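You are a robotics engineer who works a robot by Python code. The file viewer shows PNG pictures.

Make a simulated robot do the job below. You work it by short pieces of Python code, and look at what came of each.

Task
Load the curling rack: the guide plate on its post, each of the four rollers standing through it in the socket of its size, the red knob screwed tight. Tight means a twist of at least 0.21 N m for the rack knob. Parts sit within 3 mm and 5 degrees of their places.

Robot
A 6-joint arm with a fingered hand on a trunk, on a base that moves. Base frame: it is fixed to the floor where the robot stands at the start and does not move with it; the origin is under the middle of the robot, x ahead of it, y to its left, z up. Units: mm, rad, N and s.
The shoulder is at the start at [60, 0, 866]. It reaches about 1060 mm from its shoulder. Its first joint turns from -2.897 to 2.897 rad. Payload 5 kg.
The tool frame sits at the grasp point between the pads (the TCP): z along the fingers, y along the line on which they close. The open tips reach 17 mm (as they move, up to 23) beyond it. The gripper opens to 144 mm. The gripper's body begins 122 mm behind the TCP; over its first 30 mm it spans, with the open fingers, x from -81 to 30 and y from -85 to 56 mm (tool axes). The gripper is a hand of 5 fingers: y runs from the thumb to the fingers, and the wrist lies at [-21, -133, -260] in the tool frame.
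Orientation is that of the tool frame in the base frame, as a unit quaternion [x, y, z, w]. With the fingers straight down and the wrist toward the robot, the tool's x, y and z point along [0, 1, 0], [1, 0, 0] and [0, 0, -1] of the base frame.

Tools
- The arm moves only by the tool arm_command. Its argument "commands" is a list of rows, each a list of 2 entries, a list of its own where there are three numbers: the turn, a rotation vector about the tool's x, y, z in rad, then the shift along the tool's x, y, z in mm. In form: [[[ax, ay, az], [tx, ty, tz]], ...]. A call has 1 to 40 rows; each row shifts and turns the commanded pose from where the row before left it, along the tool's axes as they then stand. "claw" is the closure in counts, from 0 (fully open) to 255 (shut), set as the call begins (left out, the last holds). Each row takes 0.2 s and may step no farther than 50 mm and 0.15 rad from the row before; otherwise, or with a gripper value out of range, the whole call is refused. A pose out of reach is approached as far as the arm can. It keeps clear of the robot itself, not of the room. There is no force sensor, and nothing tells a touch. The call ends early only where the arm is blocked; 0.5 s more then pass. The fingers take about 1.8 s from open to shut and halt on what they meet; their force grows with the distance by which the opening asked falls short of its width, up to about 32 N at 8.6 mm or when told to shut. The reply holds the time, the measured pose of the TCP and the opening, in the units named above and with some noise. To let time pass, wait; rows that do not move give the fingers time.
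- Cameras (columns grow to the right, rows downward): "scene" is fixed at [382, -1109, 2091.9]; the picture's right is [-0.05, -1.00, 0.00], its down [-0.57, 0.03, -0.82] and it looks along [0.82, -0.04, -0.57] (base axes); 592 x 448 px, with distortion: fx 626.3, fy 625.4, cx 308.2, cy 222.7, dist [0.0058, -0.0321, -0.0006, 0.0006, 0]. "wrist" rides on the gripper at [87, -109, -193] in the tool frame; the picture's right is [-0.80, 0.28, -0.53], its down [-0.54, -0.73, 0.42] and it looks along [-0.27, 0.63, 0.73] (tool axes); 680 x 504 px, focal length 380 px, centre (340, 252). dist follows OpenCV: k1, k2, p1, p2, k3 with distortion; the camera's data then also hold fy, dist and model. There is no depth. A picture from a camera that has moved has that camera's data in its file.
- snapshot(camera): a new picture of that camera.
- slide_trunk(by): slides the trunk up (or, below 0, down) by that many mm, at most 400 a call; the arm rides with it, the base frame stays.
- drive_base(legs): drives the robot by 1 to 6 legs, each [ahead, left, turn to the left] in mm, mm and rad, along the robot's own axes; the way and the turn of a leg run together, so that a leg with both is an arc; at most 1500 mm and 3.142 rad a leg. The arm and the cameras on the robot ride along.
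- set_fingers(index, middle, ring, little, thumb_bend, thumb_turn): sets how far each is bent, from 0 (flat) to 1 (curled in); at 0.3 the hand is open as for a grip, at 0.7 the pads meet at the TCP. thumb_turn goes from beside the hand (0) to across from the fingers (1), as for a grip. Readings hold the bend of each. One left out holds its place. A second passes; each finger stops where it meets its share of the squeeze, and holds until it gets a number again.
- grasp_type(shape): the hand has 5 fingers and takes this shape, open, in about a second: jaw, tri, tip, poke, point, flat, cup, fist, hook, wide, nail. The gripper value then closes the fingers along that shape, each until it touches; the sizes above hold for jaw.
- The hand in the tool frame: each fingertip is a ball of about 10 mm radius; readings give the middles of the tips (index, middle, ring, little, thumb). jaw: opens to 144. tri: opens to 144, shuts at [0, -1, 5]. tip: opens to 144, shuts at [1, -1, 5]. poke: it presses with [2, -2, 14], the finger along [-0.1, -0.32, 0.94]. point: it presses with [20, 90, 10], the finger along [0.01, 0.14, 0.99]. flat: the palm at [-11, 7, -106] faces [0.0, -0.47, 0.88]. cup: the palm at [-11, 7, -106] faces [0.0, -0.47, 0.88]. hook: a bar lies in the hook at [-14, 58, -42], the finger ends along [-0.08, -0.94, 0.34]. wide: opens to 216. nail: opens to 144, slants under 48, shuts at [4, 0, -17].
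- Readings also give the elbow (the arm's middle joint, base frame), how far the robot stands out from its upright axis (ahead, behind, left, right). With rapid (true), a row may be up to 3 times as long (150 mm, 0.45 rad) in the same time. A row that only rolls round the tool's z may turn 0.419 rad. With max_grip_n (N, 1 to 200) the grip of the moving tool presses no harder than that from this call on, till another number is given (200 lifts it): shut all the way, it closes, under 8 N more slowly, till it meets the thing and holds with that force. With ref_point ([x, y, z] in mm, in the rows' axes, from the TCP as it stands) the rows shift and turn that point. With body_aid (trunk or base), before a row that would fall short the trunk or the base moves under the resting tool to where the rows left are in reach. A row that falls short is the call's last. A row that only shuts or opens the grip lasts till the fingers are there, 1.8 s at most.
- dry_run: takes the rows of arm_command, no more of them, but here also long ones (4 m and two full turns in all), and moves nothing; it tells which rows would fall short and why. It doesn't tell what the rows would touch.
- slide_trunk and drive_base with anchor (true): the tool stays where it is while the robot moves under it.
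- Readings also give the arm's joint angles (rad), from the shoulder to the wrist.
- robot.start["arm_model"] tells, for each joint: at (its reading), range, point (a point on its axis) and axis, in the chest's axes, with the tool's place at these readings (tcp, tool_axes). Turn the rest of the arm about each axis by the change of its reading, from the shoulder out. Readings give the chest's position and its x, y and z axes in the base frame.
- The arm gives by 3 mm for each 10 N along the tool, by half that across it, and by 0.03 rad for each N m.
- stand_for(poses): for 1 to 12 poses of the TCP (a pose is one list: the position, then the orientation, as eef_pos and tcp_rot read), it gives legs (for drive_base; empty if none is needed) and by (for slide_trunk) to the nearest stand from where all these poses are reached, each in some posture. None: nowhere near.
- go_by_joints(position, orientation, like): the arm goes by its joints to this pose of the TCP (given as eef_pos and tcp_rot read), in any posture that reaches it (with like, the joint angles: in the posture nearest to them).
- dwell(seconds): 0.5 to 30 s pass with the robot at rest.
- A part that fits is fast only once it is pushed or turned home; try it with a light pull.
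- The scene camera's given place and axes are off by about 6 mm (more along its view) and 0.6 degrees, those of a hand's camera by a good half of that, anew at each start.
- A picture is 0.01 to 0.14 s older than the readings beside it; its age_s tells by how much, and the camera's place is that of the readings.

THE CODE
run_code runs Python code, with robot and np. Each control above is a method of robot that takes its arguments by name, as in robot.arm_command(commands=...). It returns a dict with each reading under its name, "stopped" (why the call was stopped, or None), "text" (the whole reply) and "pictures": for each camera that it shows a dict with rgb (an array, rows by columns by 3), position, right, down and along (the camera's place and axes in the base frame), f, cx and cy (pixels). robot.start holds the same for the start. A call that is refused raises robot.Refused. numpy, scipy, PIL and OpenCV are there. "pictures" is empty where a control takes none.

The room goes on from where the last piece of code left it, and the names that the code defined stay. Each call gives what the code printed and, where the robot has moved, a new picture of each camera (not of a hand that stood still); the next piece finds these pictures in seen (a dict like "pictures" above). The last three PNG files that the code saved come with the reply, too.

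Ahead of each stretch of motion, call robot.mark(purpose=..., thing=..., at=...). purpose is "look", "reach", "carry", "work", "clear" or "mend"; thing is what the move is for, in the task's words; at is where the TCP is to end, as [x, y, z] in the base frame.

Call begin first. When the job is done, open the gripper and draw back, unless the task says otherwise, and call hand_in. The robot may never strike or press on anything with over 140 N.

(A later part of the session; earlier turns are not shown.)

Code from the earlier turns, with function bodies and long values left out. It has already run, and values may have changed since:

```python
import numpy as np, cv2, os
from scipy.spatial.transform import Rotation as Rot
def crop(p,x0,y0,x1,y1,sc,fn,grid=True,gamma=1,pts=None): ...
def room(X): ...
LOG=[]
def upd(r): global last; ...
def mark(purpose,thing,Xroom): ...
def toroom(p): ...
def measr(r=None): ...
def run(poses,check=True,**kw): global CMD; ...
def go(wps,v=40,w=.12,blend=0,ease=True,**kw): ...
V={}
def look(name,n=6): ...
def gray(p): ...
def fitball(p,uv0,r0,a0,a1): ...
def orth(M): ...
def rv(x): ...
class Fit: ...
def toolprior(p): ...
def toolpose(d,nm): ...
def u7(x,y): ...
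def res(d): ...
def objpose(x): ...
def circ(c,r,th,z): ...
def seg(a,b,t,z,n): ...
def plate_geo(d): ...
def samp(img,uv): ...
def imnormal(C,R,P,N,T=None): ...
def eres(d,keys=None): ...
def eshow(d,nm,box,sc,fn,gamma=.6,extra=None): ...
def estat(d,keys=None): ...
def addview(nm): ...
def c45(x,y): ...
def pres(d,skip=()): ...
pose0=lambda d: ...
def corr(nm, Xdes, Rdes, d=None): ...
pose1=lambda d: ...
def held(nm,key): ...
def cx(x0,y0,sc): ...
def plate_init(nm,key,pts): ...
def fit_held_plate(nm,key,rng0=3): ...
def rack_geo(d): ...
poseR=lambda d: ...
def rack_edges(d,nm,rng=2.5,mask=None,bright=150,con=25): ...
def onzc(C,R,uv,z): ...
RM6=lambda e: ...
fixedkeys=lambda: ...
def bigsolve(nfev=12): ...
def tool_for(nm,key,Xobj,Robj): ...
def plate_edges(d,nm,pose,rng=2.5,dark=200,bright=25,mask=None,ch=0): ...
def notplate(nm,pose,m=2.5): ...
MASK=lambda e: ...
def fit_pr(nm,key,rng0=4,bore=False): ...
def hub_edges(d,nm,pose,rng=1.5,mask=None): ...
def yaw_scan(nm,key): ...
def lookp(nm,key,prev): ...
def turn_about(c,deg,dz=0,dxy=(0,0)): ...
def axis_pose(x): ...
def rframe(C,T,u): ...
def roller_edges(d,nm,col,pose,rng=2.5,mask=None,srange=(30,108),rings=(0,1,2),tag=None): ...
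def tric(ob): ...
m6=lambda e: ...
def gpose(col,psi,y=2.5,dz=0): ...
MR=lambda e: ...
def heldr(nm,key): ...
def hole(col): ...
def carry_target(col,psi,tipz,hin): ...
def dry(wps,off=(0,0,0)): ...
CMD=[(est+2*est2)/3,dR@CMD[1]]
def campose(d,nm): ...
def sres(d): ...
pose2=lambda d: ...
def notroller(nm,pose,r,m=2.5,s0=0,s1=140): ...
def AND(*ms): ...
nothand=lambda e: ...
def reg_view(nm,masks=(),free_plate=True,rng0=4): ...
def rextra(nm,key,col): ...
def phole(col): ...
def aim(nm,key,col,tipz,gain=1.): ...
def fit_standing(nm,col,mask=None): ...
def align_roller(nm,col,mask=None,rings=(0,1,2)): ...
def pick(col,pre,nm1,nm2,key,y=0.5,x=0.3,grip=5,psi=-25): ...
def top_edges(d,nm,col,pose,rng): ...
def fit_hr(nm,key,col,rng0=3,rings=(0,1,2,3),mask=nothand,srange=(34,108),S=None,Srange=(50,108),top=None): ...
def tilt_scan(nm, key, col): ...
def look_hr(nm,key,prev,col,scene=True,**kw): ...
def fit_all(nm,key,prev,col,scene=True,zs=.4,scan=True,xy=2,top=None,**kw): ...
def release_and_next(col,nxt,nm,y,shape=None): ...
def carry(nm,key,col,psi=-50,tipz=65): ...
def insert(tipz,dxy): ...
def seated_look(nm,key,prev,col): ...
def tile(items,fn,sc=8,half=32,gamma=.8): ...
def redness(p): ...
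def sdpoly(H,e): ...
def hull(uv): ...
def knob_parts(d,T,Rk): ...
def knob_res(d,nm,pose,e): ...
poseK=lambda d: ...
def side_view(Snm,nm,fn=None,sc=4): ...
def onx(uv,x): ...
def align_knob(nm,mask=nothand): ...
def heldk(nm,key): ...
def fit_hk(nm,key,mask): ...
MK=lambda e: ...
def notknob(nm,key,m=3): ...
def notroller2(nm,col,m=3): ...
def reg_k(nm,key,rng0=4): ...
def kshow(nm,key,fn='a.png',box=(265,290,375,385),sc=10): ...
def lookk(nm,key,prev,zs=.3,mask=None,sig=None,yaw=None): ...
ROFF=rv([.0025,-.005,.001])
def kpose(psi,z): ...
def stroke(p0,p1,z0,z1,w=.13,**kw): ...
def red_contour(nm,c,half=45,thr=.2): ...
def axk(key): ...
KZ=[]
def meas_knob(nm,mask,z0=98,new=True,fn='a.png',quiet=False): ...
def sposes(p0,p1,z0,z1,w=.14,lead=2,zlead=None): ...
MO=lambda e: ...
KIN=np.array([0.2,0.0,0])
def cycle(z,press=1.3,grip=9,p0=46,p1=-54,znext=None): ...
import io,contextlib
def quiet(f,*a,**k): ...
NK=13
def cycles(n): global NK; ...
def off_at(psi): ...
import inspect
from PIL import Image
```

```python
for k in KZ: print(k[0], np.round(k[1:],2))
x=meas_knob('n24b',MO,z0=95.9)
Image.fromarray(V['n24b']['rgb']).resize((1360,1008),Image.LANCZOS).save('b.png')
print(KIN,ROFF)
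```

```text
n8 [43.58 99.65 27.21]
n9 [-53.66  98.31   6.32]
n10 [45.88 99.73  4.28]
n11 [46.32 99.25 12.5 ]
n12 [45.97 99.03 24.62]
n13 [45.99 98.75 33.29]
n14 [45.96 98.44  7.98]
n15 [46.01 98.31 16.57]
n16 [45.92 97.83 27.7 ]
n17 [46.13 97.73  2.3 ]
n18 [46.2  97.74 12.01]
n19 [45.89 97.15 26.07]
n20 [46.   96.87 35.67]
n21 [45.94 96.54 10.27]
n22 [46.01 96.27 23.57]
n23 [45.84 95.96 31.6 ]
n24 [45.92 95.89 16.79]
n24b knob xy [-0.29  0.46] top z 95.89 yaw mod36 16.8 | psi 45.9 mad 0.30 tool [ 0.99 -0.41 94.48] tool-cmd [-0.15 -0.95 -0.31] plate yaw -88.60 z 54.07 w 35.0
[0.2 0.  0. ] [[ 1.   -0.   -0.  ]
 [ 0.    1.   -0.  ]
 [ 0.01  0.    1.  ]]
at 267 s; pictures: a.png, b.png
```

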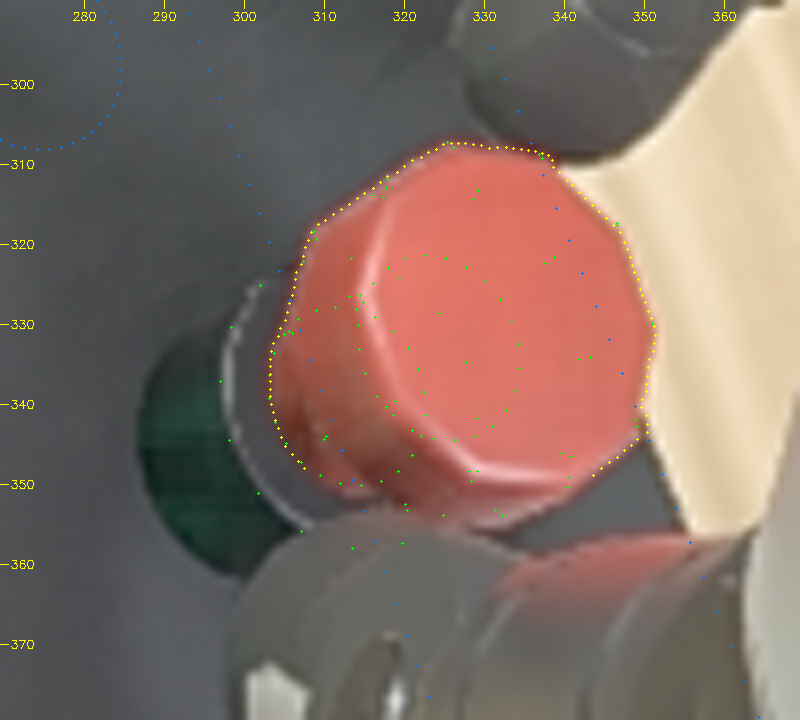

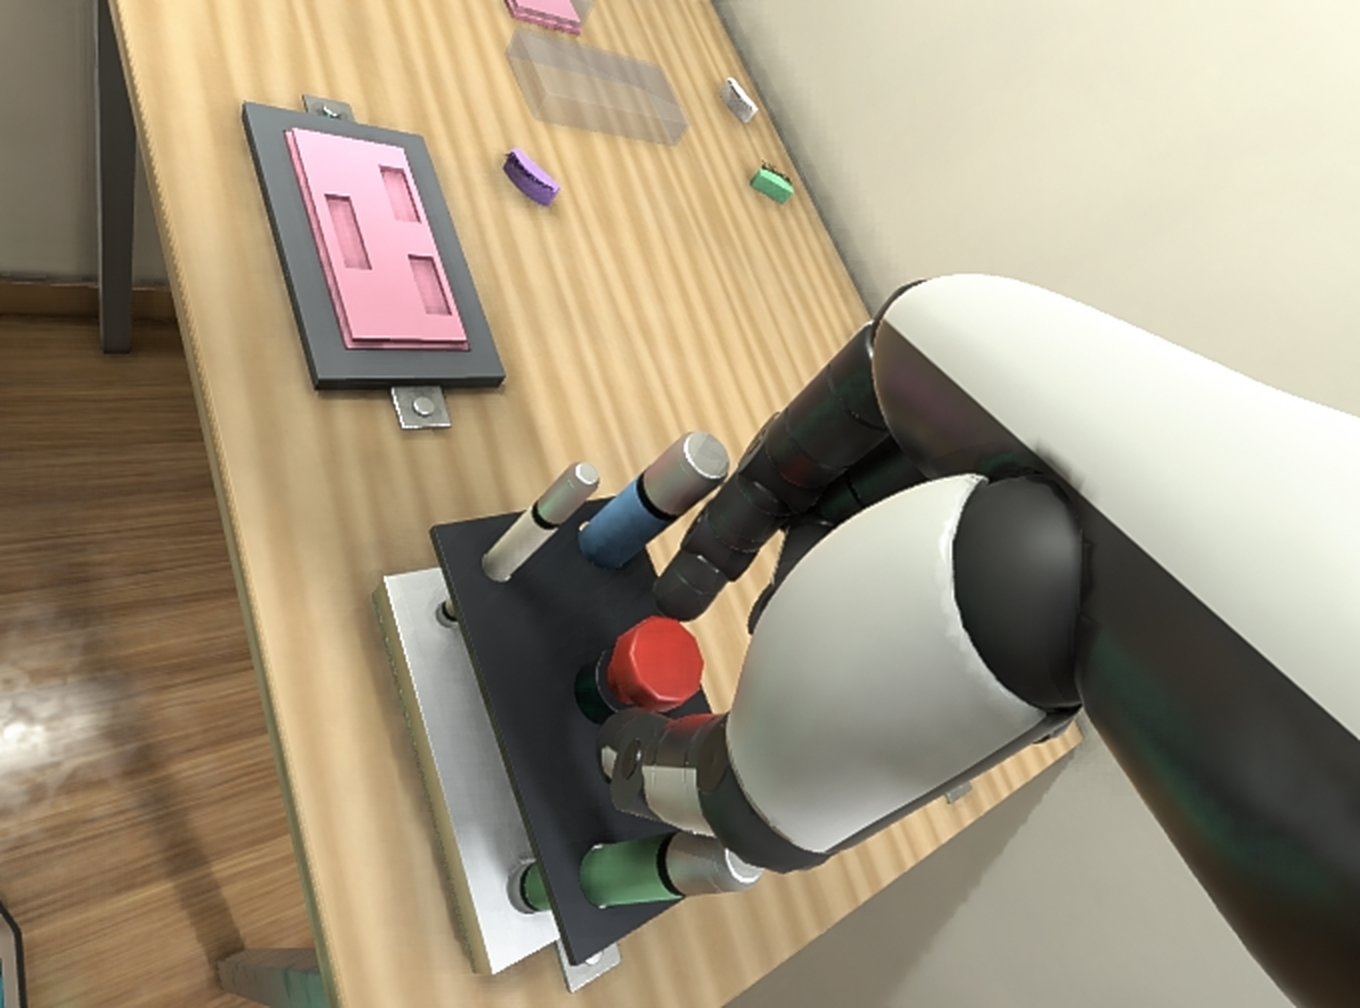

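```python
print(len(LOG), LOG[-1].keys())
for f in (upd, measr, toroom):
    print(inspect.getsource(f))
for k in sorted([k for k in V if k[0] in 'en' and k[1:].isdigit()],key=lambda k:(k[0],int(k[1:]))):
    p=V[k]
    if 'rs' not in p or 'cmd' not in p: continue
    qs=np.array([r['tcp_rot'] for r in p['rs']]); ps=np.array([r['eef_pos'] for r in p['rs']])
    Rb=Rot.from_quat(qs)
    RB=np.array([room(e) for e in np.eye(3)]).T if True else None
    d=np.array([1000*Rot.from_matrix(RB@R.as_matrix()@p['cmd'][1].T).as_rotvec() for R in Rb])
    ft=np.mean([r['fingertips'] for r in p['rs']],0)
    print(k,'rot',d.mean(0).round(1),'sd',d.std(0).round(1),'idx',ft[0].round(1),'th',ft[4].round(1),'q7',np.mean([r['joint angles'][6] for r in p['rs']]).round(4))
```

```text
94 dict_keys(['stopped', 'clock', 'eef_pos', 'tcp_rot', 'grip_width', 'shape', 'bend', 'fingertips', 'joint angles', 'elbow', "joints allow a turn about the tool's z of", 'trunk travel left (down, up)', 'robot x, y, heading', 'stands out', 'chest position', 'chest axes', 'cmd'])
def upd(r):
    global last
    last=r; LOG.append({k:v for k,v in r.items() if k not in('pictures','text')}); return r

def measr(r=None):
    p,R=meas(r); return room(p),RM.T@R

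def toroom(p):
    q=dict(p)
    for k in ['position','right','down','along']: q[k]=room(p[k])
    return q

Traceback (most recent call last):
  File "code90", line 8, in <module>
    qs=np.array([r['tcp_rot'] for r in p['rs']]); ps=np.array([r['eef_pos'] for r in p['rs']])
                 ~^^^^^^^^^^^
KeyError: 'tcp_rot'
at 267 s; pictures: none, as the robot has not moved
```

```python
print(V['e24']['rs'][0].keys())
for i,r in enumerate(LOG[-44:]):
    if 'cmd' not in r: continue
    p,R=measr(r); c=r['cmd']
    psi=np.degrees(np.arctan2(c[1][1,1],c[1][0,1]))
    ft=np.array(r['fingertips'])
    print(i,'t',r['clock'],'psi %.0f'%psi,'dp',(p-c[0]).round(1),'rot',(1000*Rot.from_matrix(R@c[1].T).as_rotvec()).round(1),'idx',ft[0],'th',ft[4],'w',r['grip_width'],'q',r['joint angles'][4:])
for k in ['e20','e22','e23','e24','n22','n23','n24']:
    p=V[k]; 
    Rc=np.array([p['right'],p['down'],p['along']]).T
    print(k,(p['cmd'][1].T@Rc).round(4).ravel(), (p['cmd'][1].T@(p['position']-p['cmd'][0])).round(2))
```

```text
dict_keys(['stopped', 'taken'])
0 t 108.6 psi -25 dp [-1.3 -1.2  0.9] rot [-9.2  4.3 -2.2] idx [-0.3 28.9  6.7] th [  0.1 -30.5   4. ] w 37.0 q [-0.56, 0.993, 0.223]
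1 t 110.3 psi -25 dp [-0.5  0.4  1.8] rot [-6.9  4.3 -4.4] idx [-0.3 28.9  6.7] th [  0.1 -30.5   4. ] w 37.0 q [-0.545, 0.897, 0.278]
2 t 111.6 psi -25 dp [-0.4  0.4  1.9] rot [-6.9  4.3 -4.4] idx [ 0.8 15.6  6.3] th [ -0.1 -21.    3.9] w 15.0 q [-0.545, 0.897, 0.278]
3 t 115.7 psi -50 dp [-1.   0.1  1.5] rot [-3.   3.  -2.4] idx [ 1.1 14.8  6.2] th [ -0.1 -21.    3.9] w 13.7 q [-1.044, 1.447, 0.906]
4 t 119.6 psi -50 dp [-2.1  0.6  2.6] rot [-4.8  9.4 -0.4] idx [ 1.1 14.8  6.2] th [ -0.1 -21.    3.9] w 13.7 q [-1.04, 1.248, 1.119]
5 t 121.3 psi -50 dp [0.1 1.3 2.2] rot [-5.   6.6 -2.4] idx [-0.3 30.   4.5] th [  0.3 -31.1   3.9] w 41.2 q [-1.042, 1.25, 1.122]
6 t 126.2 psi 43 dp [ 0.1 -0.  -0.9] rot [ 0.2  6.  -4.4] idx [-0.3 30.   4.5] th [  0.3 -31.1   3.9] w 41.2 q [0.295, 0.967, -1.241]
7 t 127.8 psi 44 dp [-0.2 -0.8  0.1] rot [-0.2  4.4 -2.8] idx [-0.3 30.   4.5] th [  0.3 -31.1   3.9] w 41.2 q [0.365, 0.888, -1.286]
8 t 129.3 psi 44 dp [-0.3 -0.8  0.1] rot [-0.3  2.4 -2.8] idx [ 1.1 22.9  5.8] th [  0.1 -21.1   3.2] w 23.5 q [0.365, 0.887, -1.286]
9 t 134.0 psi 44 dp [-1.5  0.2  1.8] rot [-2.2  6.4 -2.8] idx [ 1.1 22.9  5.8] th [  0.1 -21.1   3.2] w 24.7 q [0.347, 1.178, -1.689]
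10 t 135.5 psi 44 dp [-0.4 -1.6  0.1] rot [-4.5  2.3  2.9] idx [ 1.1 22.9  5.8] th [  0.1 -21.1   3.2] w 24.7 q [0.379, 1.154, -1.716]
11 t 136.8 psi 44 dp [-0.4  1.   2.5] rot [-2.4  4.2  2.9] idx [ 1.  21.4  5.6] th [ -0.3 -22.2   3.8] w 25.0 q [0.386, 1.147, -1.721]
12 t 137.7 psi 44 dp [-1.3 -1.3  2.3] rot [-2.4  4.2  2.9] idx [ 1.  21.4  5.6] th [ -0.3 -22.2   3.8] w 25.0 q [0.389, 1.14, -1.723]
13 t 138.7 psi 44 dp [-1.4 -1.2  3.9] rot [-4.5  2.3  2.9] idx [ 1.  21.4  5.6] th [  1.2 -21.6   4.2] w 26.5 q [0.393, 1.134, -1.721]
14 t 142.1 psi -54 dp [-0.5  0.9  2.9] rot [-5.9 -0.4  2.3] idx [ 1.  20.9  5.4] th [  0.4 -23.6   3.3] w 26.3 q [-1.031, 1.192, 1.147]
15 t 146.4 psi 46 dp [-0.6 -0.3  1.7] rot [-8.5  3.1 -4.1] idx [-0.6 27.2  5.8] th [  0.1 -28.2   5.3] w 31.2 q [0.374, 1.162, -1.756]
16 t 151.1 psi -54 dp [-1.1 -0.1  2.7] rot [-3.3 -3.4  0.3] idx [ 1.  20.4  5.8] th [  1.3 -23.3   4.3] w 22.5 q [-1.033, 1.192, 1.15]
17 t 155.7 psi 46 dp [-1.9 -0.3  1.8] rot [ 1.4 -1.1  3. ] idx [ 0.1 26.9  5.9] th [  1.5 -28.    3.6] w 31.3 q [0.382, 1.173, -1.773]
18 t 160.3 psi -54 dp [-1.8  0.5  2.8] rot [ 1.  -2.5  0.3] idx [ 1.4 19.3  5.7] th [  0.  -23.1   4.2] w 20.8 q [-1.025, 1.18, 1.152]
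19 t 164.8 psi 46 dp [-0.2 -0.1  1.1] rot [-2.6 -1.  -1.2] idx [-0.3 26.6  5.8] th [  0.3 -28.6   4.1] w 32.9 q [0.386, 1.164, -1.77]
20 t 169.0 psi -54 dp [1.  0.3 1.6] rot [-3.6 -6.3 -3.7] idx [ 0.9 19.3  6. ] th [  0.2 -23.3   3.9] w 19.7 q [-1.033, 1.182, 1.161]
21 t 173.5 psi 46 dp [-0.2 -1.1  1.5] rot [-2.6 -1.  -1.2] idx [ 0.3 27.2  5.1] th [ -0.8 -27.9   3.5] w 34.3 q [0.387, 1.161, -1.768]
22 t 177.8 psi -54 dp [-1.5  0.4  1. ] rot [-4.6 -1.9  0.3] idx [ 0.9 20.4  5.5] th [  1.8 -23.1   3.8] w 23.5 q [-1.033, 1.183, 1.157]
23 t 182.2 psi 46 dp [-2.1 -0.6  0.5] rot [-2.6 -1.   1.6] idx [ 0.4 27.2  5.7] th [ -0.4 -29.1   4.2] w 34.0 q [0.386, 1.161, -1.768]
24 t 186.1 psi -54 dp [-2.2  0.8  1.8] rot [ 0.   1.9 -1.7] idx [ 0.9 19.7  4.9] th [ -0.4 -22.9   3.4] w 24.1 q [-1.028, 1.187, 1.15]
25 t 190.5 psi 46 dp [-1.  -0.8  1.5] rot [-4.6 -3.   1.6] idx [-0.7 27.1  5.4] th [ -0.4 -28.7   3.8] w 34.2 q [0.391, 1.157, -1.773]
26 t 194.7 psi -54 dp [-1.5  1.4  1.8] rot [-2.1 -5.   0.3] idx [ 1.2 20.2  5.2] th [ -0.2 -23.2   4.3] w 22.0 q [-1.031, 1.176, 1.164]
27 t 199.0 psi 46 dp [-1.3 -0.6  1.4] rot [-4.6 -5.   1.6] idx [ 0.8 27.   6.1] th [  0.1 -28.1   4.6] w 33.4 q [0.391, 1.154, -1.772]
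28 t 203.3 psi -54 dp [-2.1  1.   0.9] rot [-3.3 -3.4  0.3] idx [ 1.3 19.9  5.1] th [ -1.5 -22.7   3.4] w 22.0 q [-1.035, 1.176, 1.166]
29 t 207.8 psi 46 dp [-0.7  0.4 -0. ] rot [-0.6 -1.   1.6] idx [-0.3 27.3  6.3] th [  0.4 -27.6   4.7] w 31.9 q [0.391, 1.157, -1.773]
30 t 212.0 psi -54 dp [-1.2  0.4  0.7] rot [ 0.7 -5.3  2.3] idx [ 1.  20.2  6. ] th [  0.  -23.1   4.4] w 20.1 q [-1.03, 1.169, 1.166]
31 t 216.4 psi 46 dp [-0.6 -0.5 -0.7] rot [-4.5  5.   4.4] idx [ 0.  25.6  5.8] th [  0.  -28.2   3.8] w 34.5 q [0.38, 1.161, -1.766]
32 t 220.6 psi -54 dp [-0.5  1.2  1. ] rot [-5.6  2.5 -3.7] idx [ 0.7 20.1  5.3] th [ -0.5 -24.1   3.7] w 25.0 q [-1.033, 1.183, 1.161]
33 t 224.9 psi 46 dp [-0.3 -0.6  0.4] rot [-0.5  1.  -2.7] idx [-0.2 26.6  5.2] th [ -0.9 -28.6   4.9] w 33.9 q [0.389, 1.161, -1.77]
34 t 229.2 psi -54 dp [-1.7  1.3  1.5] rot [-5.9 -0.4  2.3] idx [ 1.4 20.5  4.7] th [  0.6 -23.5   4.8] w 22.9 q [-1.035, 1.18, 1.159]
35 t 233.7 psi 46 dp [-0.7 -0.2  0.7] rot [-0.6 -1.   0.1] idx [-0.6 26.4  4.8] th [  0.2 -27.8   3.9] w 33.2 q [0.387, 1.162, -1.77]
36 t 237.6 psi -54 dp [-1.8  1.4  0.5] rot [-3.4 -3.4  6.4] idx [ 0.8 19.9  4.9] th [ -0.3 -22.2   3.1] w 23.3 q [-1.03, 1.168, 1.161]
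37 t 241.7 psi 46 dp [-0.2  0.  -0.5] rot [-2.6 -5.   0.1] idx [-0.2 26.5  4.8] th [  0.1 -27.9   3.5] w 34.9 q [0.393, 1.155, -1.775]
38 t 245.8 psi -54 dp [-2.3  0.5  1. ] rot [-7.4 -1.6 -1.7] idx [ 0.6 20.1  4.4] th [  0.1 -22.2   3.5] w 24.2 q [-1.038, 1.18, 1.169]
39 t 250.1 psi 46 dp [-0.5  0.  -0.8] rot [ 1.4 -1.  -2.7] idx [-0.3 27.   5. ] th [  0.2 -27.5   4.5] w 33.4 q [0.391, 1.157, -1.772]
40 t 254.5 psi -54 dp [-1.5 -0.6  1. ] rot [-7.4 -1.6  0.3] idx [ 1.4 20.   5.3] th [ -0.4 -23.3   4.4] w 22.1 q [-1.033, 1.176, 1.162]
41 t 258.8 psi 46 dp [-1.2 -1.4  0.8] rot [-0.6 -5.   0.1] idx [ 1.6 26.2  5.6] th [  0.3 -27.5   4.1] w 35.9 q [0.394, 1.152, -1.775]
42 t 262.7 psi -54 dp [-1.4  0.5  1.5] rot [-1.8 -2.2  4.4] idx [ 0.8 18.7  5.9] th [ -2.2 -23.    4.2] w 22.8 q [-1.028, 1.171, 1.159]
43 t 267.1 psi 46 dp [ 0.1 -0.   0. ] rot [-4.6 -3.  -1.3] idx [ 0.1 26.7  6. ] th [ -0.7 -27.9   4.3] w 35.0 q [0.391, 1.152, -1.77]
e20 [-0.79 -0.55 -0.27  0.28 -0.72  0.63 -0.54  0.42  0.73] [  87.67 -110.66 -193.01]
e22 [-0.79 -0.54 -0.27  0.28 -0.72  0.63 -0.54  0.43  0.73] [  86.24 -110.8  -192.13]
e23 [-0.79 -0.55 -0.27  0.28 -0.72  0.63 -0.54  0.42  0.73] [  86.6  -112.15 -192.2 ]
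e24 [-0.79 -0.55 -0.26  0.29 -0.72  0.63 -0.53  0.42  0.73] [  86.9  -112.18 -193.5 ]
n22 [-0.8  -0.54 -0.27  0.28 -0.73  0.62 -0.53  0.42  0.73] [  88.2  -109.72 -192.57]
n23 [-0.79 -0.55 -0.27  0.28 -0.73  0.63 -0.54  0.42  0.73] [  88.2  -111.33 -192.06]
n24 [-0.79 -0.54 -0.27  0.28 -0.73  0.62 -0.54  0.42  0.73] [  87.95 -108.84 -192.25]
at 267 s; pictures: none, as the robot has not moved
```

```python
def gray(p): 
    g=p['rgbf'].mean(2); return g
def relpose(a,b,polys=None,verbose=True):
    pa,pb=V[a],V[b]; ga,gb=gray(pa),gray(pb)
    hp=lambda g:np.clip(128+ 400*(np.log(cv2.GaussianBlur(g,(0,0),.8)+10)-np.log(cv2.GaussianBlur(g,(0,0),6)+10)),0,255).astype(np.uint8)
    A,B=hp(ga),hp(gb)
    Ra=np.array([pa['right'],pa['down'],pa['along']]).T; Ca=pa['position']
    rgb=pa['rgbf']; 
    uu,vv=np.meshgrid(np.arange(680),np.arange(504)); D=np.stack([(uu-340)/380,(vv-252)/380,np.ones_like(uu)],-1)@Ra.T
    t=(779.6-Ca[2])/np.minimum(D[...,2],-1e-3); X=Ca+D*t[...,None]
    wood=(rgb[...,0]>rgb[...,2]+35)&(rgb[...,0]>150)&(rgb[...,1]>rgb[...,0]*.72)&(t<1200)
    m=cv2.erode(wood.astype(np.uint8),np.ones((15,15),np.uint8))
    pts=cv2.goodFeaturesToTrack(A,600,.01,6,mask=m,blockSize=9)
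    q,st,err=cv2.calcOpticalFlowPyrLK(A,B,pts,None,winSize=(21,21),maxLevel=2)
    ok=st[:,0]==1; pts=pts[ok,0]; q=q[ok,0]
    X=np.array([X[int(round(v)),int(round(u))] for u,v in pts])
    gx=cv2.Sobel(A.astype(np.float32),cv2.CV_32F,1,0); gy=cv2.Sobel(A.astype(np.float32),cv2.CV_32F,0,1)
    bf=lambda z:cv2.blur(z,(21,21)); S=np.stack([bf(gx*gx),bf(gx*gy),bf(gx*gy),bf(gy*gy)],-1).reshape(504,680,2,2)
    W=np.array([np.linalg.cholesky(S[int(v),int(u)]/np.trace(S[int(v),int(u)])+1e-6*np.eye(2)).T for u,v in pts])
    tp=pa['cmd'][0]
    def res(x):
        dR=Rot.from_rotvec(x[:3]/1000).as_matrix(); C=tp+dR@(Ca-tp)+x[3:]; Y=(X-C)@(dR@Ra)
        e=np.c_[340+380*Y[:,0]/Y[:,2],252+380*Y[:,1]/Y[:,2]]-q
        return np.einsum('nij,nj->ni',W,e).ravel()
    from scipy.optimize import least_squares
    s=least_squares(res,np.zeros(6),loss='soft_l1',f_scale=.1)
    cm=1000*Rot.from_matrix(pb['cmd'][1]@pa['cmd'][1].T).as_rotvec()
    if verbose: print(a,b,'n',len(pts),'rot mrad',s.x[:3].round(2),'shift',s.x[3:].round(2),'mad %.3f'%np.median(abs(res(s.x))),'cmd d',cm.round(1),(pb['cmd'][0]-pa['cmd'][0]).round(2))
    return s.x
for b in ['e17','e18','e19','e21','e22','e23','e24']:
    if b in V: relpose('e20',b)
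for b in ['n19','n21','n22','n23','n24']: relpose('n20',b)
```

```text
e20 e17 n 219 rot mrad [ 2.03 -2.85 -0.09] shift [-0.36  0.28  0.82] mad 0.033 cmd d [0. 0. 0.] [-0.   -0.01  0.52]
e20 e18 n 221 rot mrad [ 6.7  -4.08  4.33] shift [-0.39  0.09 -0.03] mad 0.052 cmd d [0. 0. 0.] [-0.   -0.01  0.42]
e20 e19 n 222 rot mrad [ 4.02  2.91 -0.5 ] shift [ 0.11 -0.42 -0.08] mad 0.032 cmd d [0. 0. 0.] [0.   0.   0.59]
e20 e21 n 222 rot mrad [ 3.94 -1.68 12.71] shift [-0.32 -0.11 -0.02] mad 0.058 cmd d [0. 0. 0.] [ 0.    0.   -0.28]
e20 e22 n 222 rot mrad [-2.75 -0.04 -3.9 ] shift [-0.36 -0.24 -0.45] mad 0.035 cmd d [0. 0. 0.] [ 0.    0.   -0.61]
e20 e23 n 222 rot mrad [1.83 3.82 4.23] shift [-0.18 -0.3  -1.47] mad 0.037 cmd d [0. 0. 0.] [ 0.    0.   -0.88]
e20 e24 n 221 rot mrad [ 3.16  0.53 10.88] shift [ 0.04 -0.33 -1.05] mad 0.045 cmd d [0. 0. 0.] [ 0.    0.   -1.19]
n20 n19 n 365 rot mrad [ 0.54 -1.51 -1.15] shift [-0.19  0.16  0.47] mad 0.015 cmd d [0. 0. 0.] [0.   0.   0.59]
n20 n21 n 365 rot mrad [-2.39 -5.27 -2.37] shift [-0.06  0.3  -0.38] mad 0.020 cmd d [0. 0. 0.] [ 0.    0.   -0.28]
n20 n22 n 365 rot mrad [-0.58 -0.41  0.92] shift [-0.19  0.9  -1.27] mad 0.020 cmd d [0. 0. 0.] [ 0.    0.   -0.61]
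n20 n23 n 365 rot mrad [-2.64 -5.39 -6.63] shift [ 0.07  0.14 -0.94] mad 0.025 cmd d [0. 0. 0.] [ 0.    0.   -0.88]
n20 n24 n 365 rot mrad [-3.36 -2.1  -1.92] shift [ 0.71  0.19 -2.07] mad 0.023 cmd d [0. 0. 0.] [ 0.    0.   -1.19]
at 267 s; pictures: none, as the robot has not moved
```

```python
mark('work','red knob',kpose(-5,95.5)[0])
r=run(sposes(46,35,95.6,95.6,lead=1,w=.12)[1:],claw=196)
r=run(sposes(35,-5,95.6,95.5,lead=3,w=.1),claw=255,max_grip_n=18)
print(np.array(r['fingertips'])[[0,4]],r['grip_width'])
x=meas_knob('t1',MK,z0=95.9)
crop(V['t1'],200,230,440,470,4,'b.png',gamma=.7);
```

```text
t 268.2 stop None tcp room [2140.58  263.62  894.8 ] psi 35.04 z [ 0. -0. -1.] w 35.0 tip
   q [1.031, -0.11, 0.0, 2.072, 0.401, 1.0, -1.527] base [1623.26  240.69] 0.007 chest z 918.5
   meas-cmd [-1.74 -1.52  0.38] rot(mrad) [-6.69  3.45 -0.24]
t 271.6 stop None tcp room [2140.46  263.9   894.5 ] psi -4.68 z [ 0.01 -0.   -1.  ] w 21.1 tip
   q [0.827, -0.262, 0.0, 2.217, -0.164, 0.621, -0.152] base [1623.26  240.69] 0.007 chest z 918.5
   meas-cmd [-1.87 -0.17  0.56] rot(mrad) [-5.16 -0.39  4.49]
[[  1.   19.    6.6]
 [ -3.4 -21.7   3.8]] 21.1
Traceback (most recent call last):
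  File "code93", line 6, in <module>
    x=meas_knob('t1',MK,z0=95.9)
  File "code84", line 15, in meas_knob
    if new: look(nm);addview(nm)
                     ~~~~~~~^^^^
  File "code21", line 65, in addview
    V[nm]['tp']=toolprior(V[nm]); F.add('v_'+nm,np.zeros(6),[.7]*3+[1.2]*3)
                ~~~~~~~~~^^^^^^^
  File "code19", line 28, in toolprior
    Rt=orth(Rc(p))@CN_R.T; pt=p['position']-Rt@CN_p
            ~~^^^
TypeError: 'numpy.ndarray' object is not callable
at 272 s; pictures: scene, wrist
```

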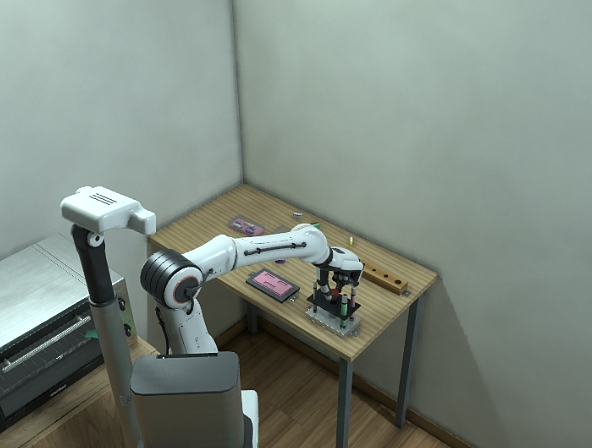

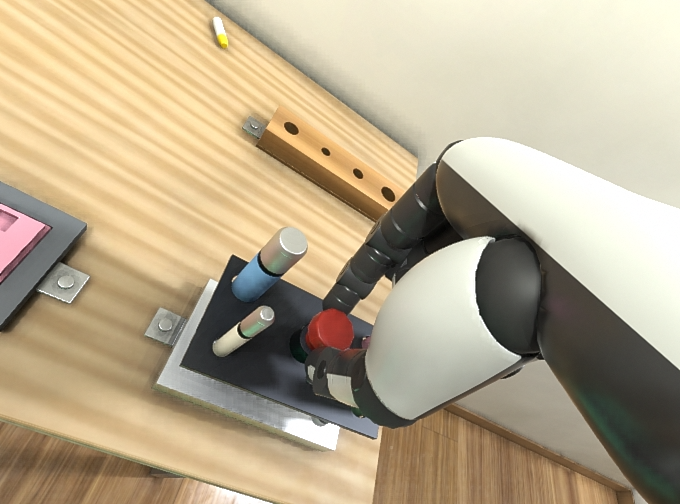

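```python
Rc=lambda p:np.array([p['right'],p['down'],p['along']]).T
x=meas_knob('t1',MK,z0=95.9)
crop(V['t1'],200,230,440,470,4,'b.png',gamma=.7);
```

```text
t1 knob xy [0.23 0.46] top z 95.13 yaw mod36 23.3 | psi -4.6 mad 0.23 tool [-0.23  0.42 94.12] tool-cmd [-1.37  1.26 -0.21] plate yaw -88.92 z 54.15 w 21.1
at 272 s; pictures: a.png, b.png
```

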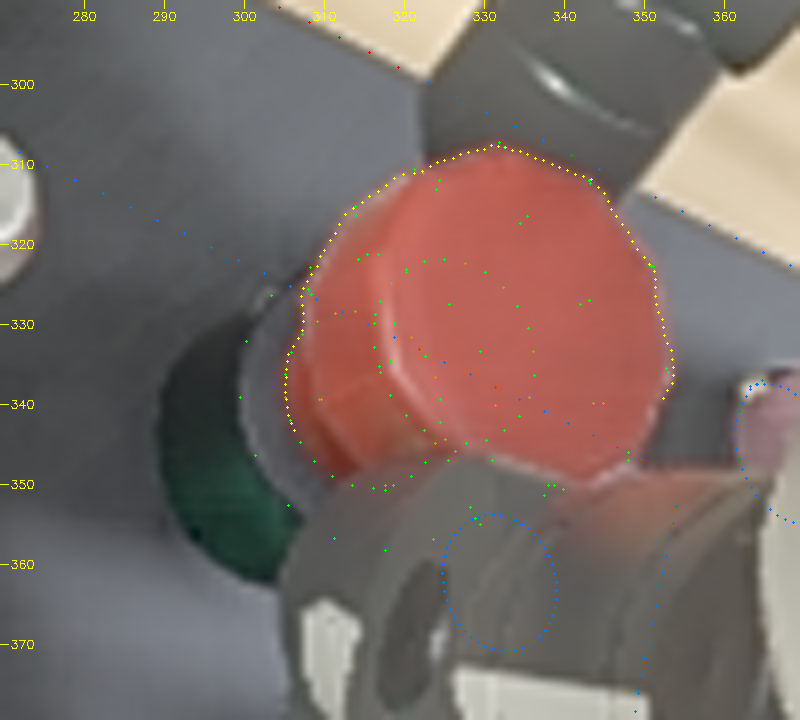

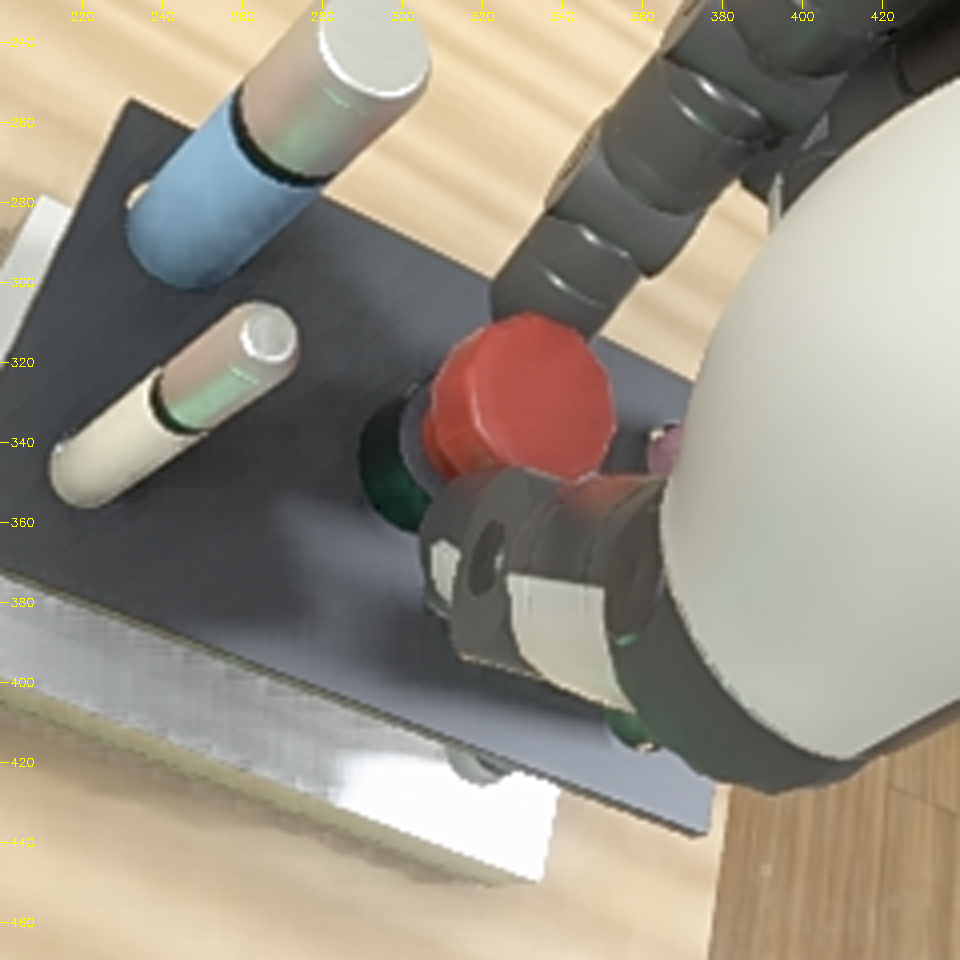

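```python
mark('work','red knob',kpose(-30,95.4)[0])
r=run(sposes(-5,-30,95.5,95.4,lead=1,w=.1)[1:],claw=255,max_grip_n=18)
print(np.array(r['fingertips'])[[0,4]],r['grip_width'])
x=meas_knob('t2',MK,z0=95.6)
crop(V['t2'],200,230,440,470,4,'b.png',gamma=.7);
```

```text
t 273.2 stop None tcp room [2142.66  264.16  893.5 ] psi -29.56 z [ 0.01  0.   -1.  ] w 21.5 tip
   q [0.665, -0.236, 0.0, 2.194, -0.766, 0.815, 0.728] base [1623.18  240.62] 0.007 chest z 918.5
   meas-cmd [ 0.34  0.71 -0.1 ] rot(mrad) [-0.34 -1.88  6.77]
[[  1.6  19.3   6.1]
 [ -1.2 -22.7   4.1]] 21.5
t2 knob xy [0.32 0.29] top z 95.58 yaw mod36 4.4 | psi -29.3 mad 0.29 tool [ 0.14 -0.22 94.42] tool-cmd [-1.    1.24  0.43] plate yaw -89.11 z 53.89 w 21.5
at 273 s; pictures: scene, wrist, a.png, b.png
```

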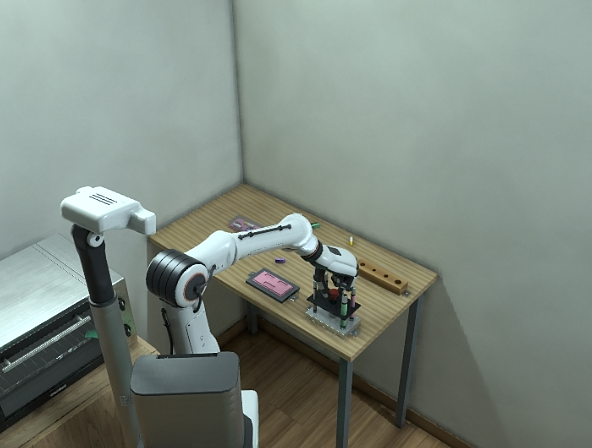

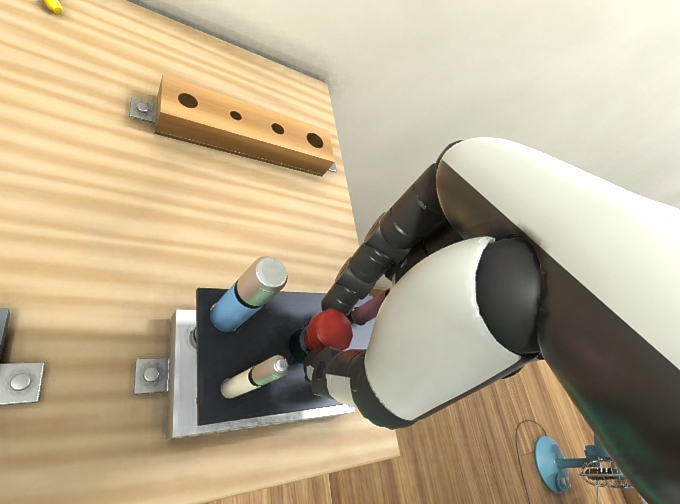

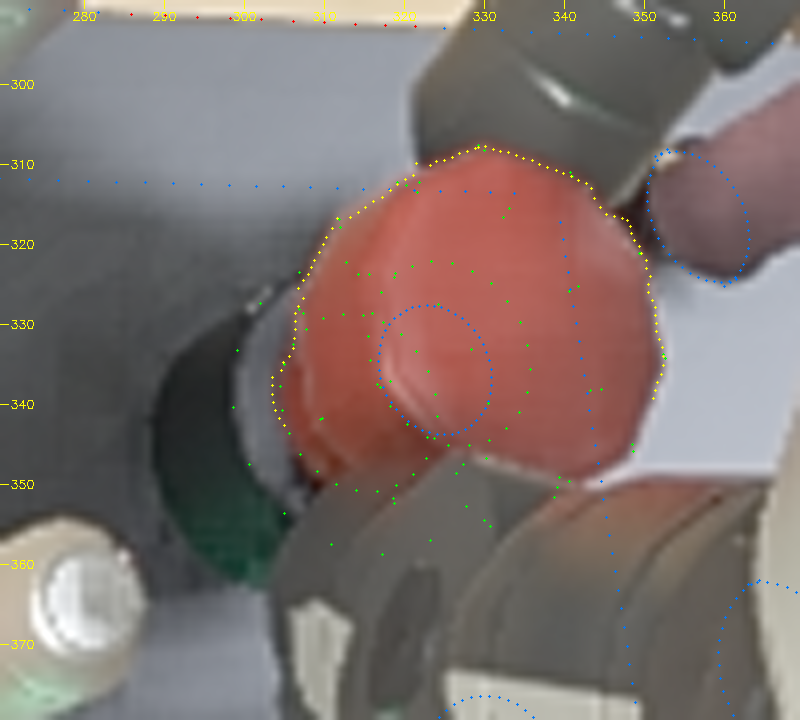

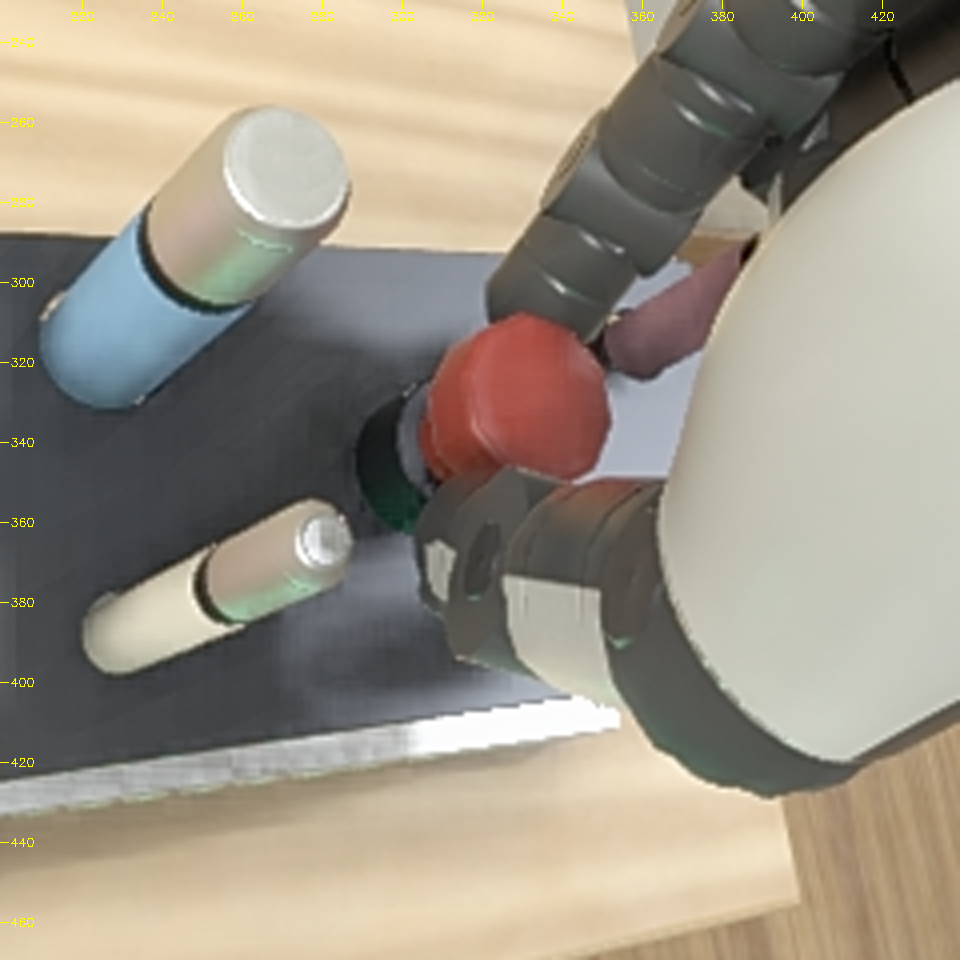

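```python
mark('work','red knob',kpose(-50,95.4)[0])
r=run(sposes(-30,-50,95.4,95.4,lead=1,w=.1)[1:],claw=255,max_grip_n=22)
print(np.array(r['fingertips'])[[0,4]],r['grip_width'])
x=meas_knob('t3',MK,z0=95.6)
crop(V['t3'],200,230,440,470,4,'b.png',gamma=.7);
```

```text
t 274.5 stop None tcp room [2141.44  262.23  893.5 ] psi -49.45 z [ 0.01 -0.   -1.  ] w 22.0 tip
   q [0.564, -0.154, 0.0, 2.119, -1.002, 1.107, 1.105] base [1623.26  240.69] 0.007 chest z 918.5
   meas-cmd [-0.89 -0.75  0.1 ] rot(mrad) [-5.71 -0.47  8.62]
[[  1.3  18.5   5. ]
 [ -1.2 -22.7   4.1]] 22.0
t3 knob xy [0.38 0.17] top z 94.69 yaw mod36 18.0 | psi -49.3 mad 0.17 tool [-0.3  -0.71 93.49] tool-cmd [-1.44  1.21 -0.31] plate yaw -89.36 z 53.90 w 22.0
at 275 s; pictures: scene, wrist, a.png, b.png
```

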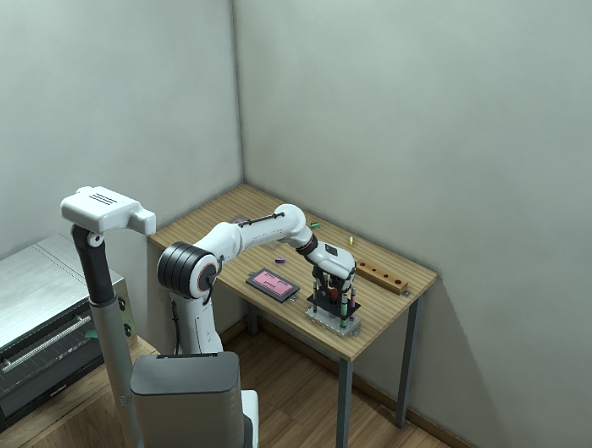

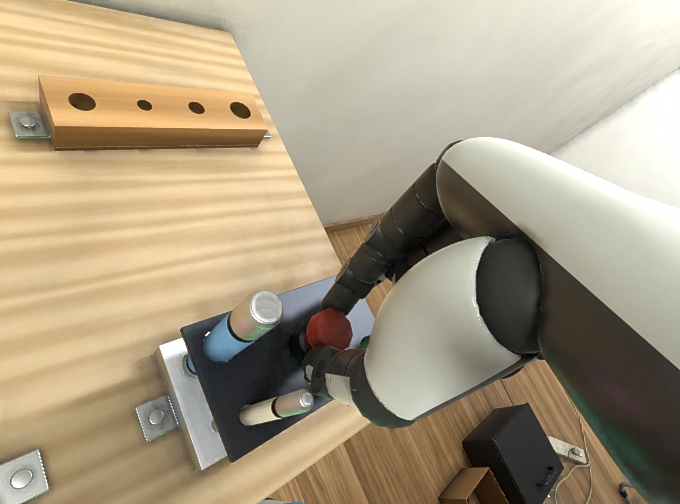

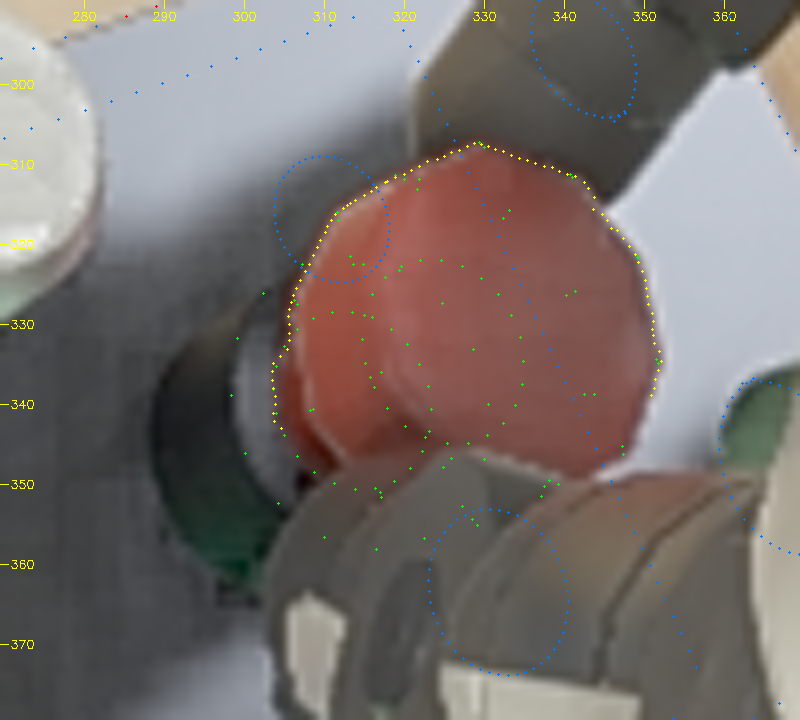

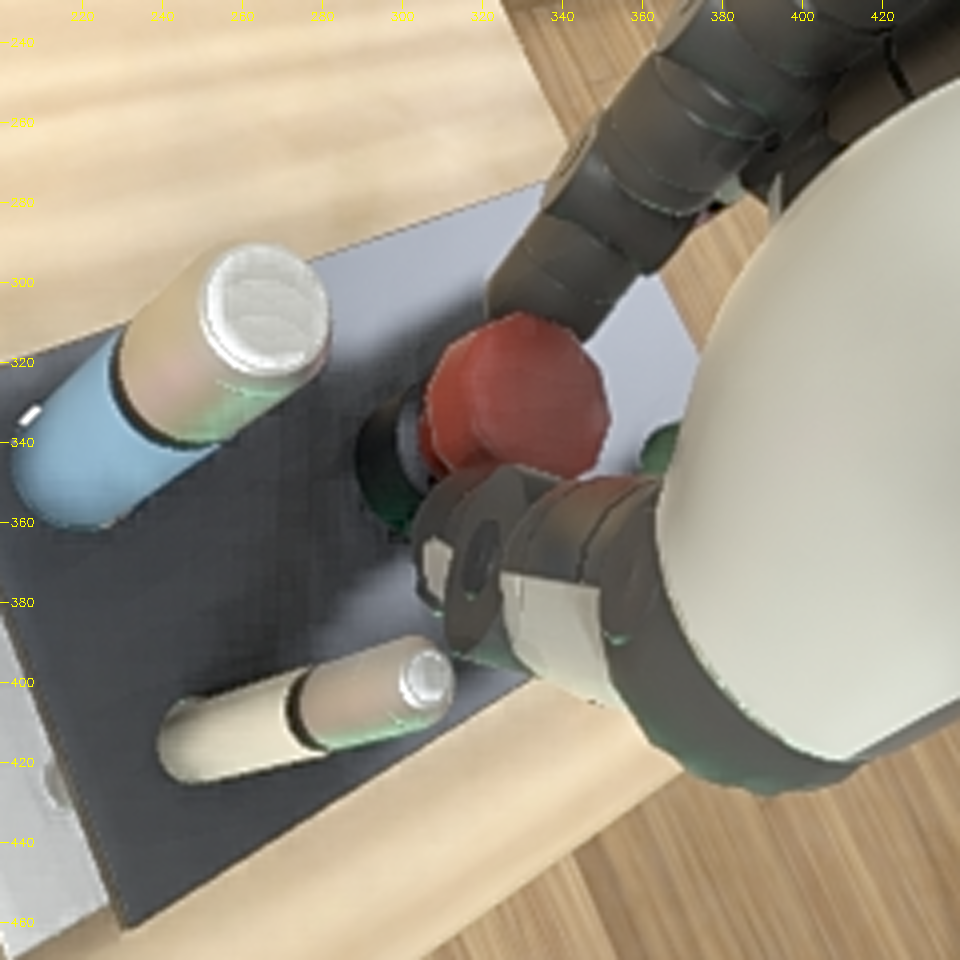

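```python
r=run([(CMD[0].copy(),CMD[1].copy())],claw=196)
print(np.array(r['fingertips'])[[0,4]],r['grip_width'])
x=meas_knob('t4',MO,z0=95.6)
d=relpose('t3','t4'); print('twist ~ %.2f N m'%(-d[2]/30))
print(LOG[-2]['joint angles'],LOG[-1]['joint angles'])
```

```text
t 276.0 stop None tcp room [2141.22  262.03  894.3 ] psi -49.91 z [ 0. -0. -1.] w 34.5 tip
   q [0.562, -0.148, 0.0, 2.114, -1.005, 1.115, 1.112] base [1623.26  240.69] 0.007 chest z 918.5
   meas-cmd [-1.11 -0.95  0.9 ] rot(mrad) [-5.51  2.36  0.63]
[[ -0.3  27.1   7.3]
 [ -1.  -28.3   4.1]] 34.5
t4 knob xy [0.44 0.16] top z 95.27 yaw mod36 19.3 | psi -49.9 mad 0.23 tool [ 0.12 -0.67 93.13] tool-cmd [-1.03  1.26 -0.67] plate yaw -88.86 z 54.00 w 34.5
t3 t4 n 306 rot mrad [ -0.72   3.24 -15.5 ] shift [ 0.36  0.02 -0.68] mad 0.075 cmd d [0. 0. 0.] [0. 0. 0.]
twist ~ 0.52 N m
[0.564, -0.154, 0.0, 2.119, -1.002, 1.107, 1.105] [0.562, -0.148, 0.0, 2.114, -1.005, 1.115, 1.112]
at 276 s; pictures: scene, wrist, a.png
```

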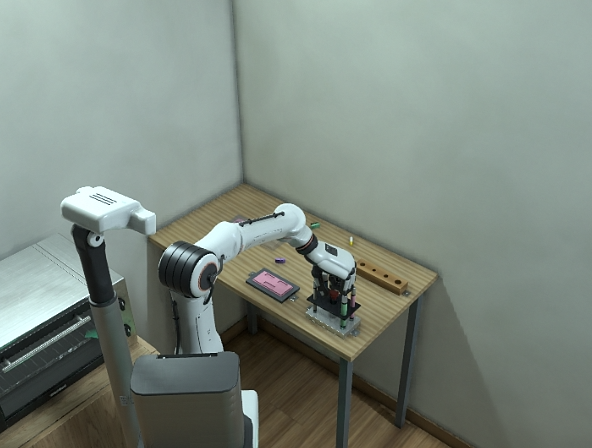

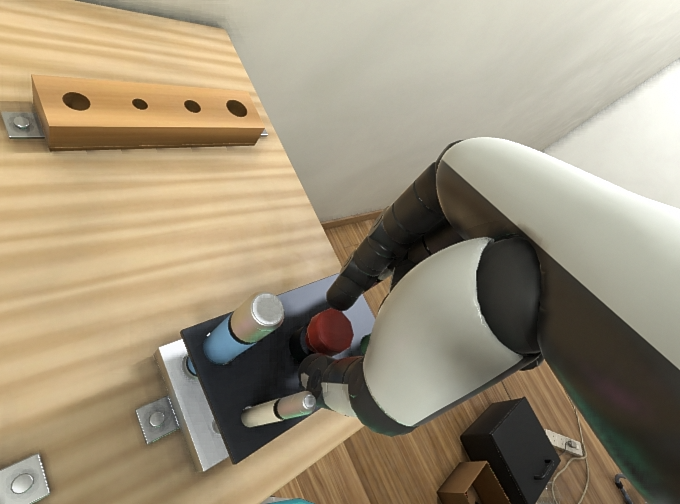

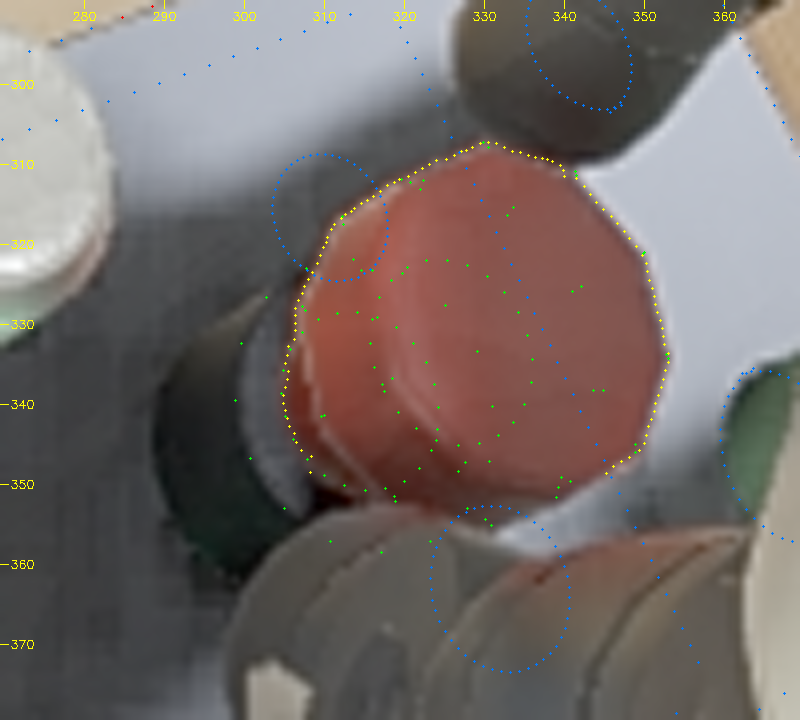

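```python
X=CMD[0].copy(); X[2]=985
mark('clear','red knob',X)
r=go([(X,None,22)],v=22)
look('fin1'); addview('fin1')
crop(V['fin1'],130,200,430,500,3,'b.png',gamma=.7);
```

```text
t 277.8 stop None tcp room [2141.49  263.22  983.8 ] psi -49.91 z [ 0.   -0.01 -1.  ] w 34.7 tip
   q [0.56, -0.197, 0.0, 1.934, -0.998, 1.339, 0.874] base [1623.26  240.69] 0.007 chest z 918.5
   meas-cmd [-0.84  0.24 -1.2 ] rot(mrad) [-7.01  1.04  0.62]
at 278 s; pictures: scene, wrist, b.png
```

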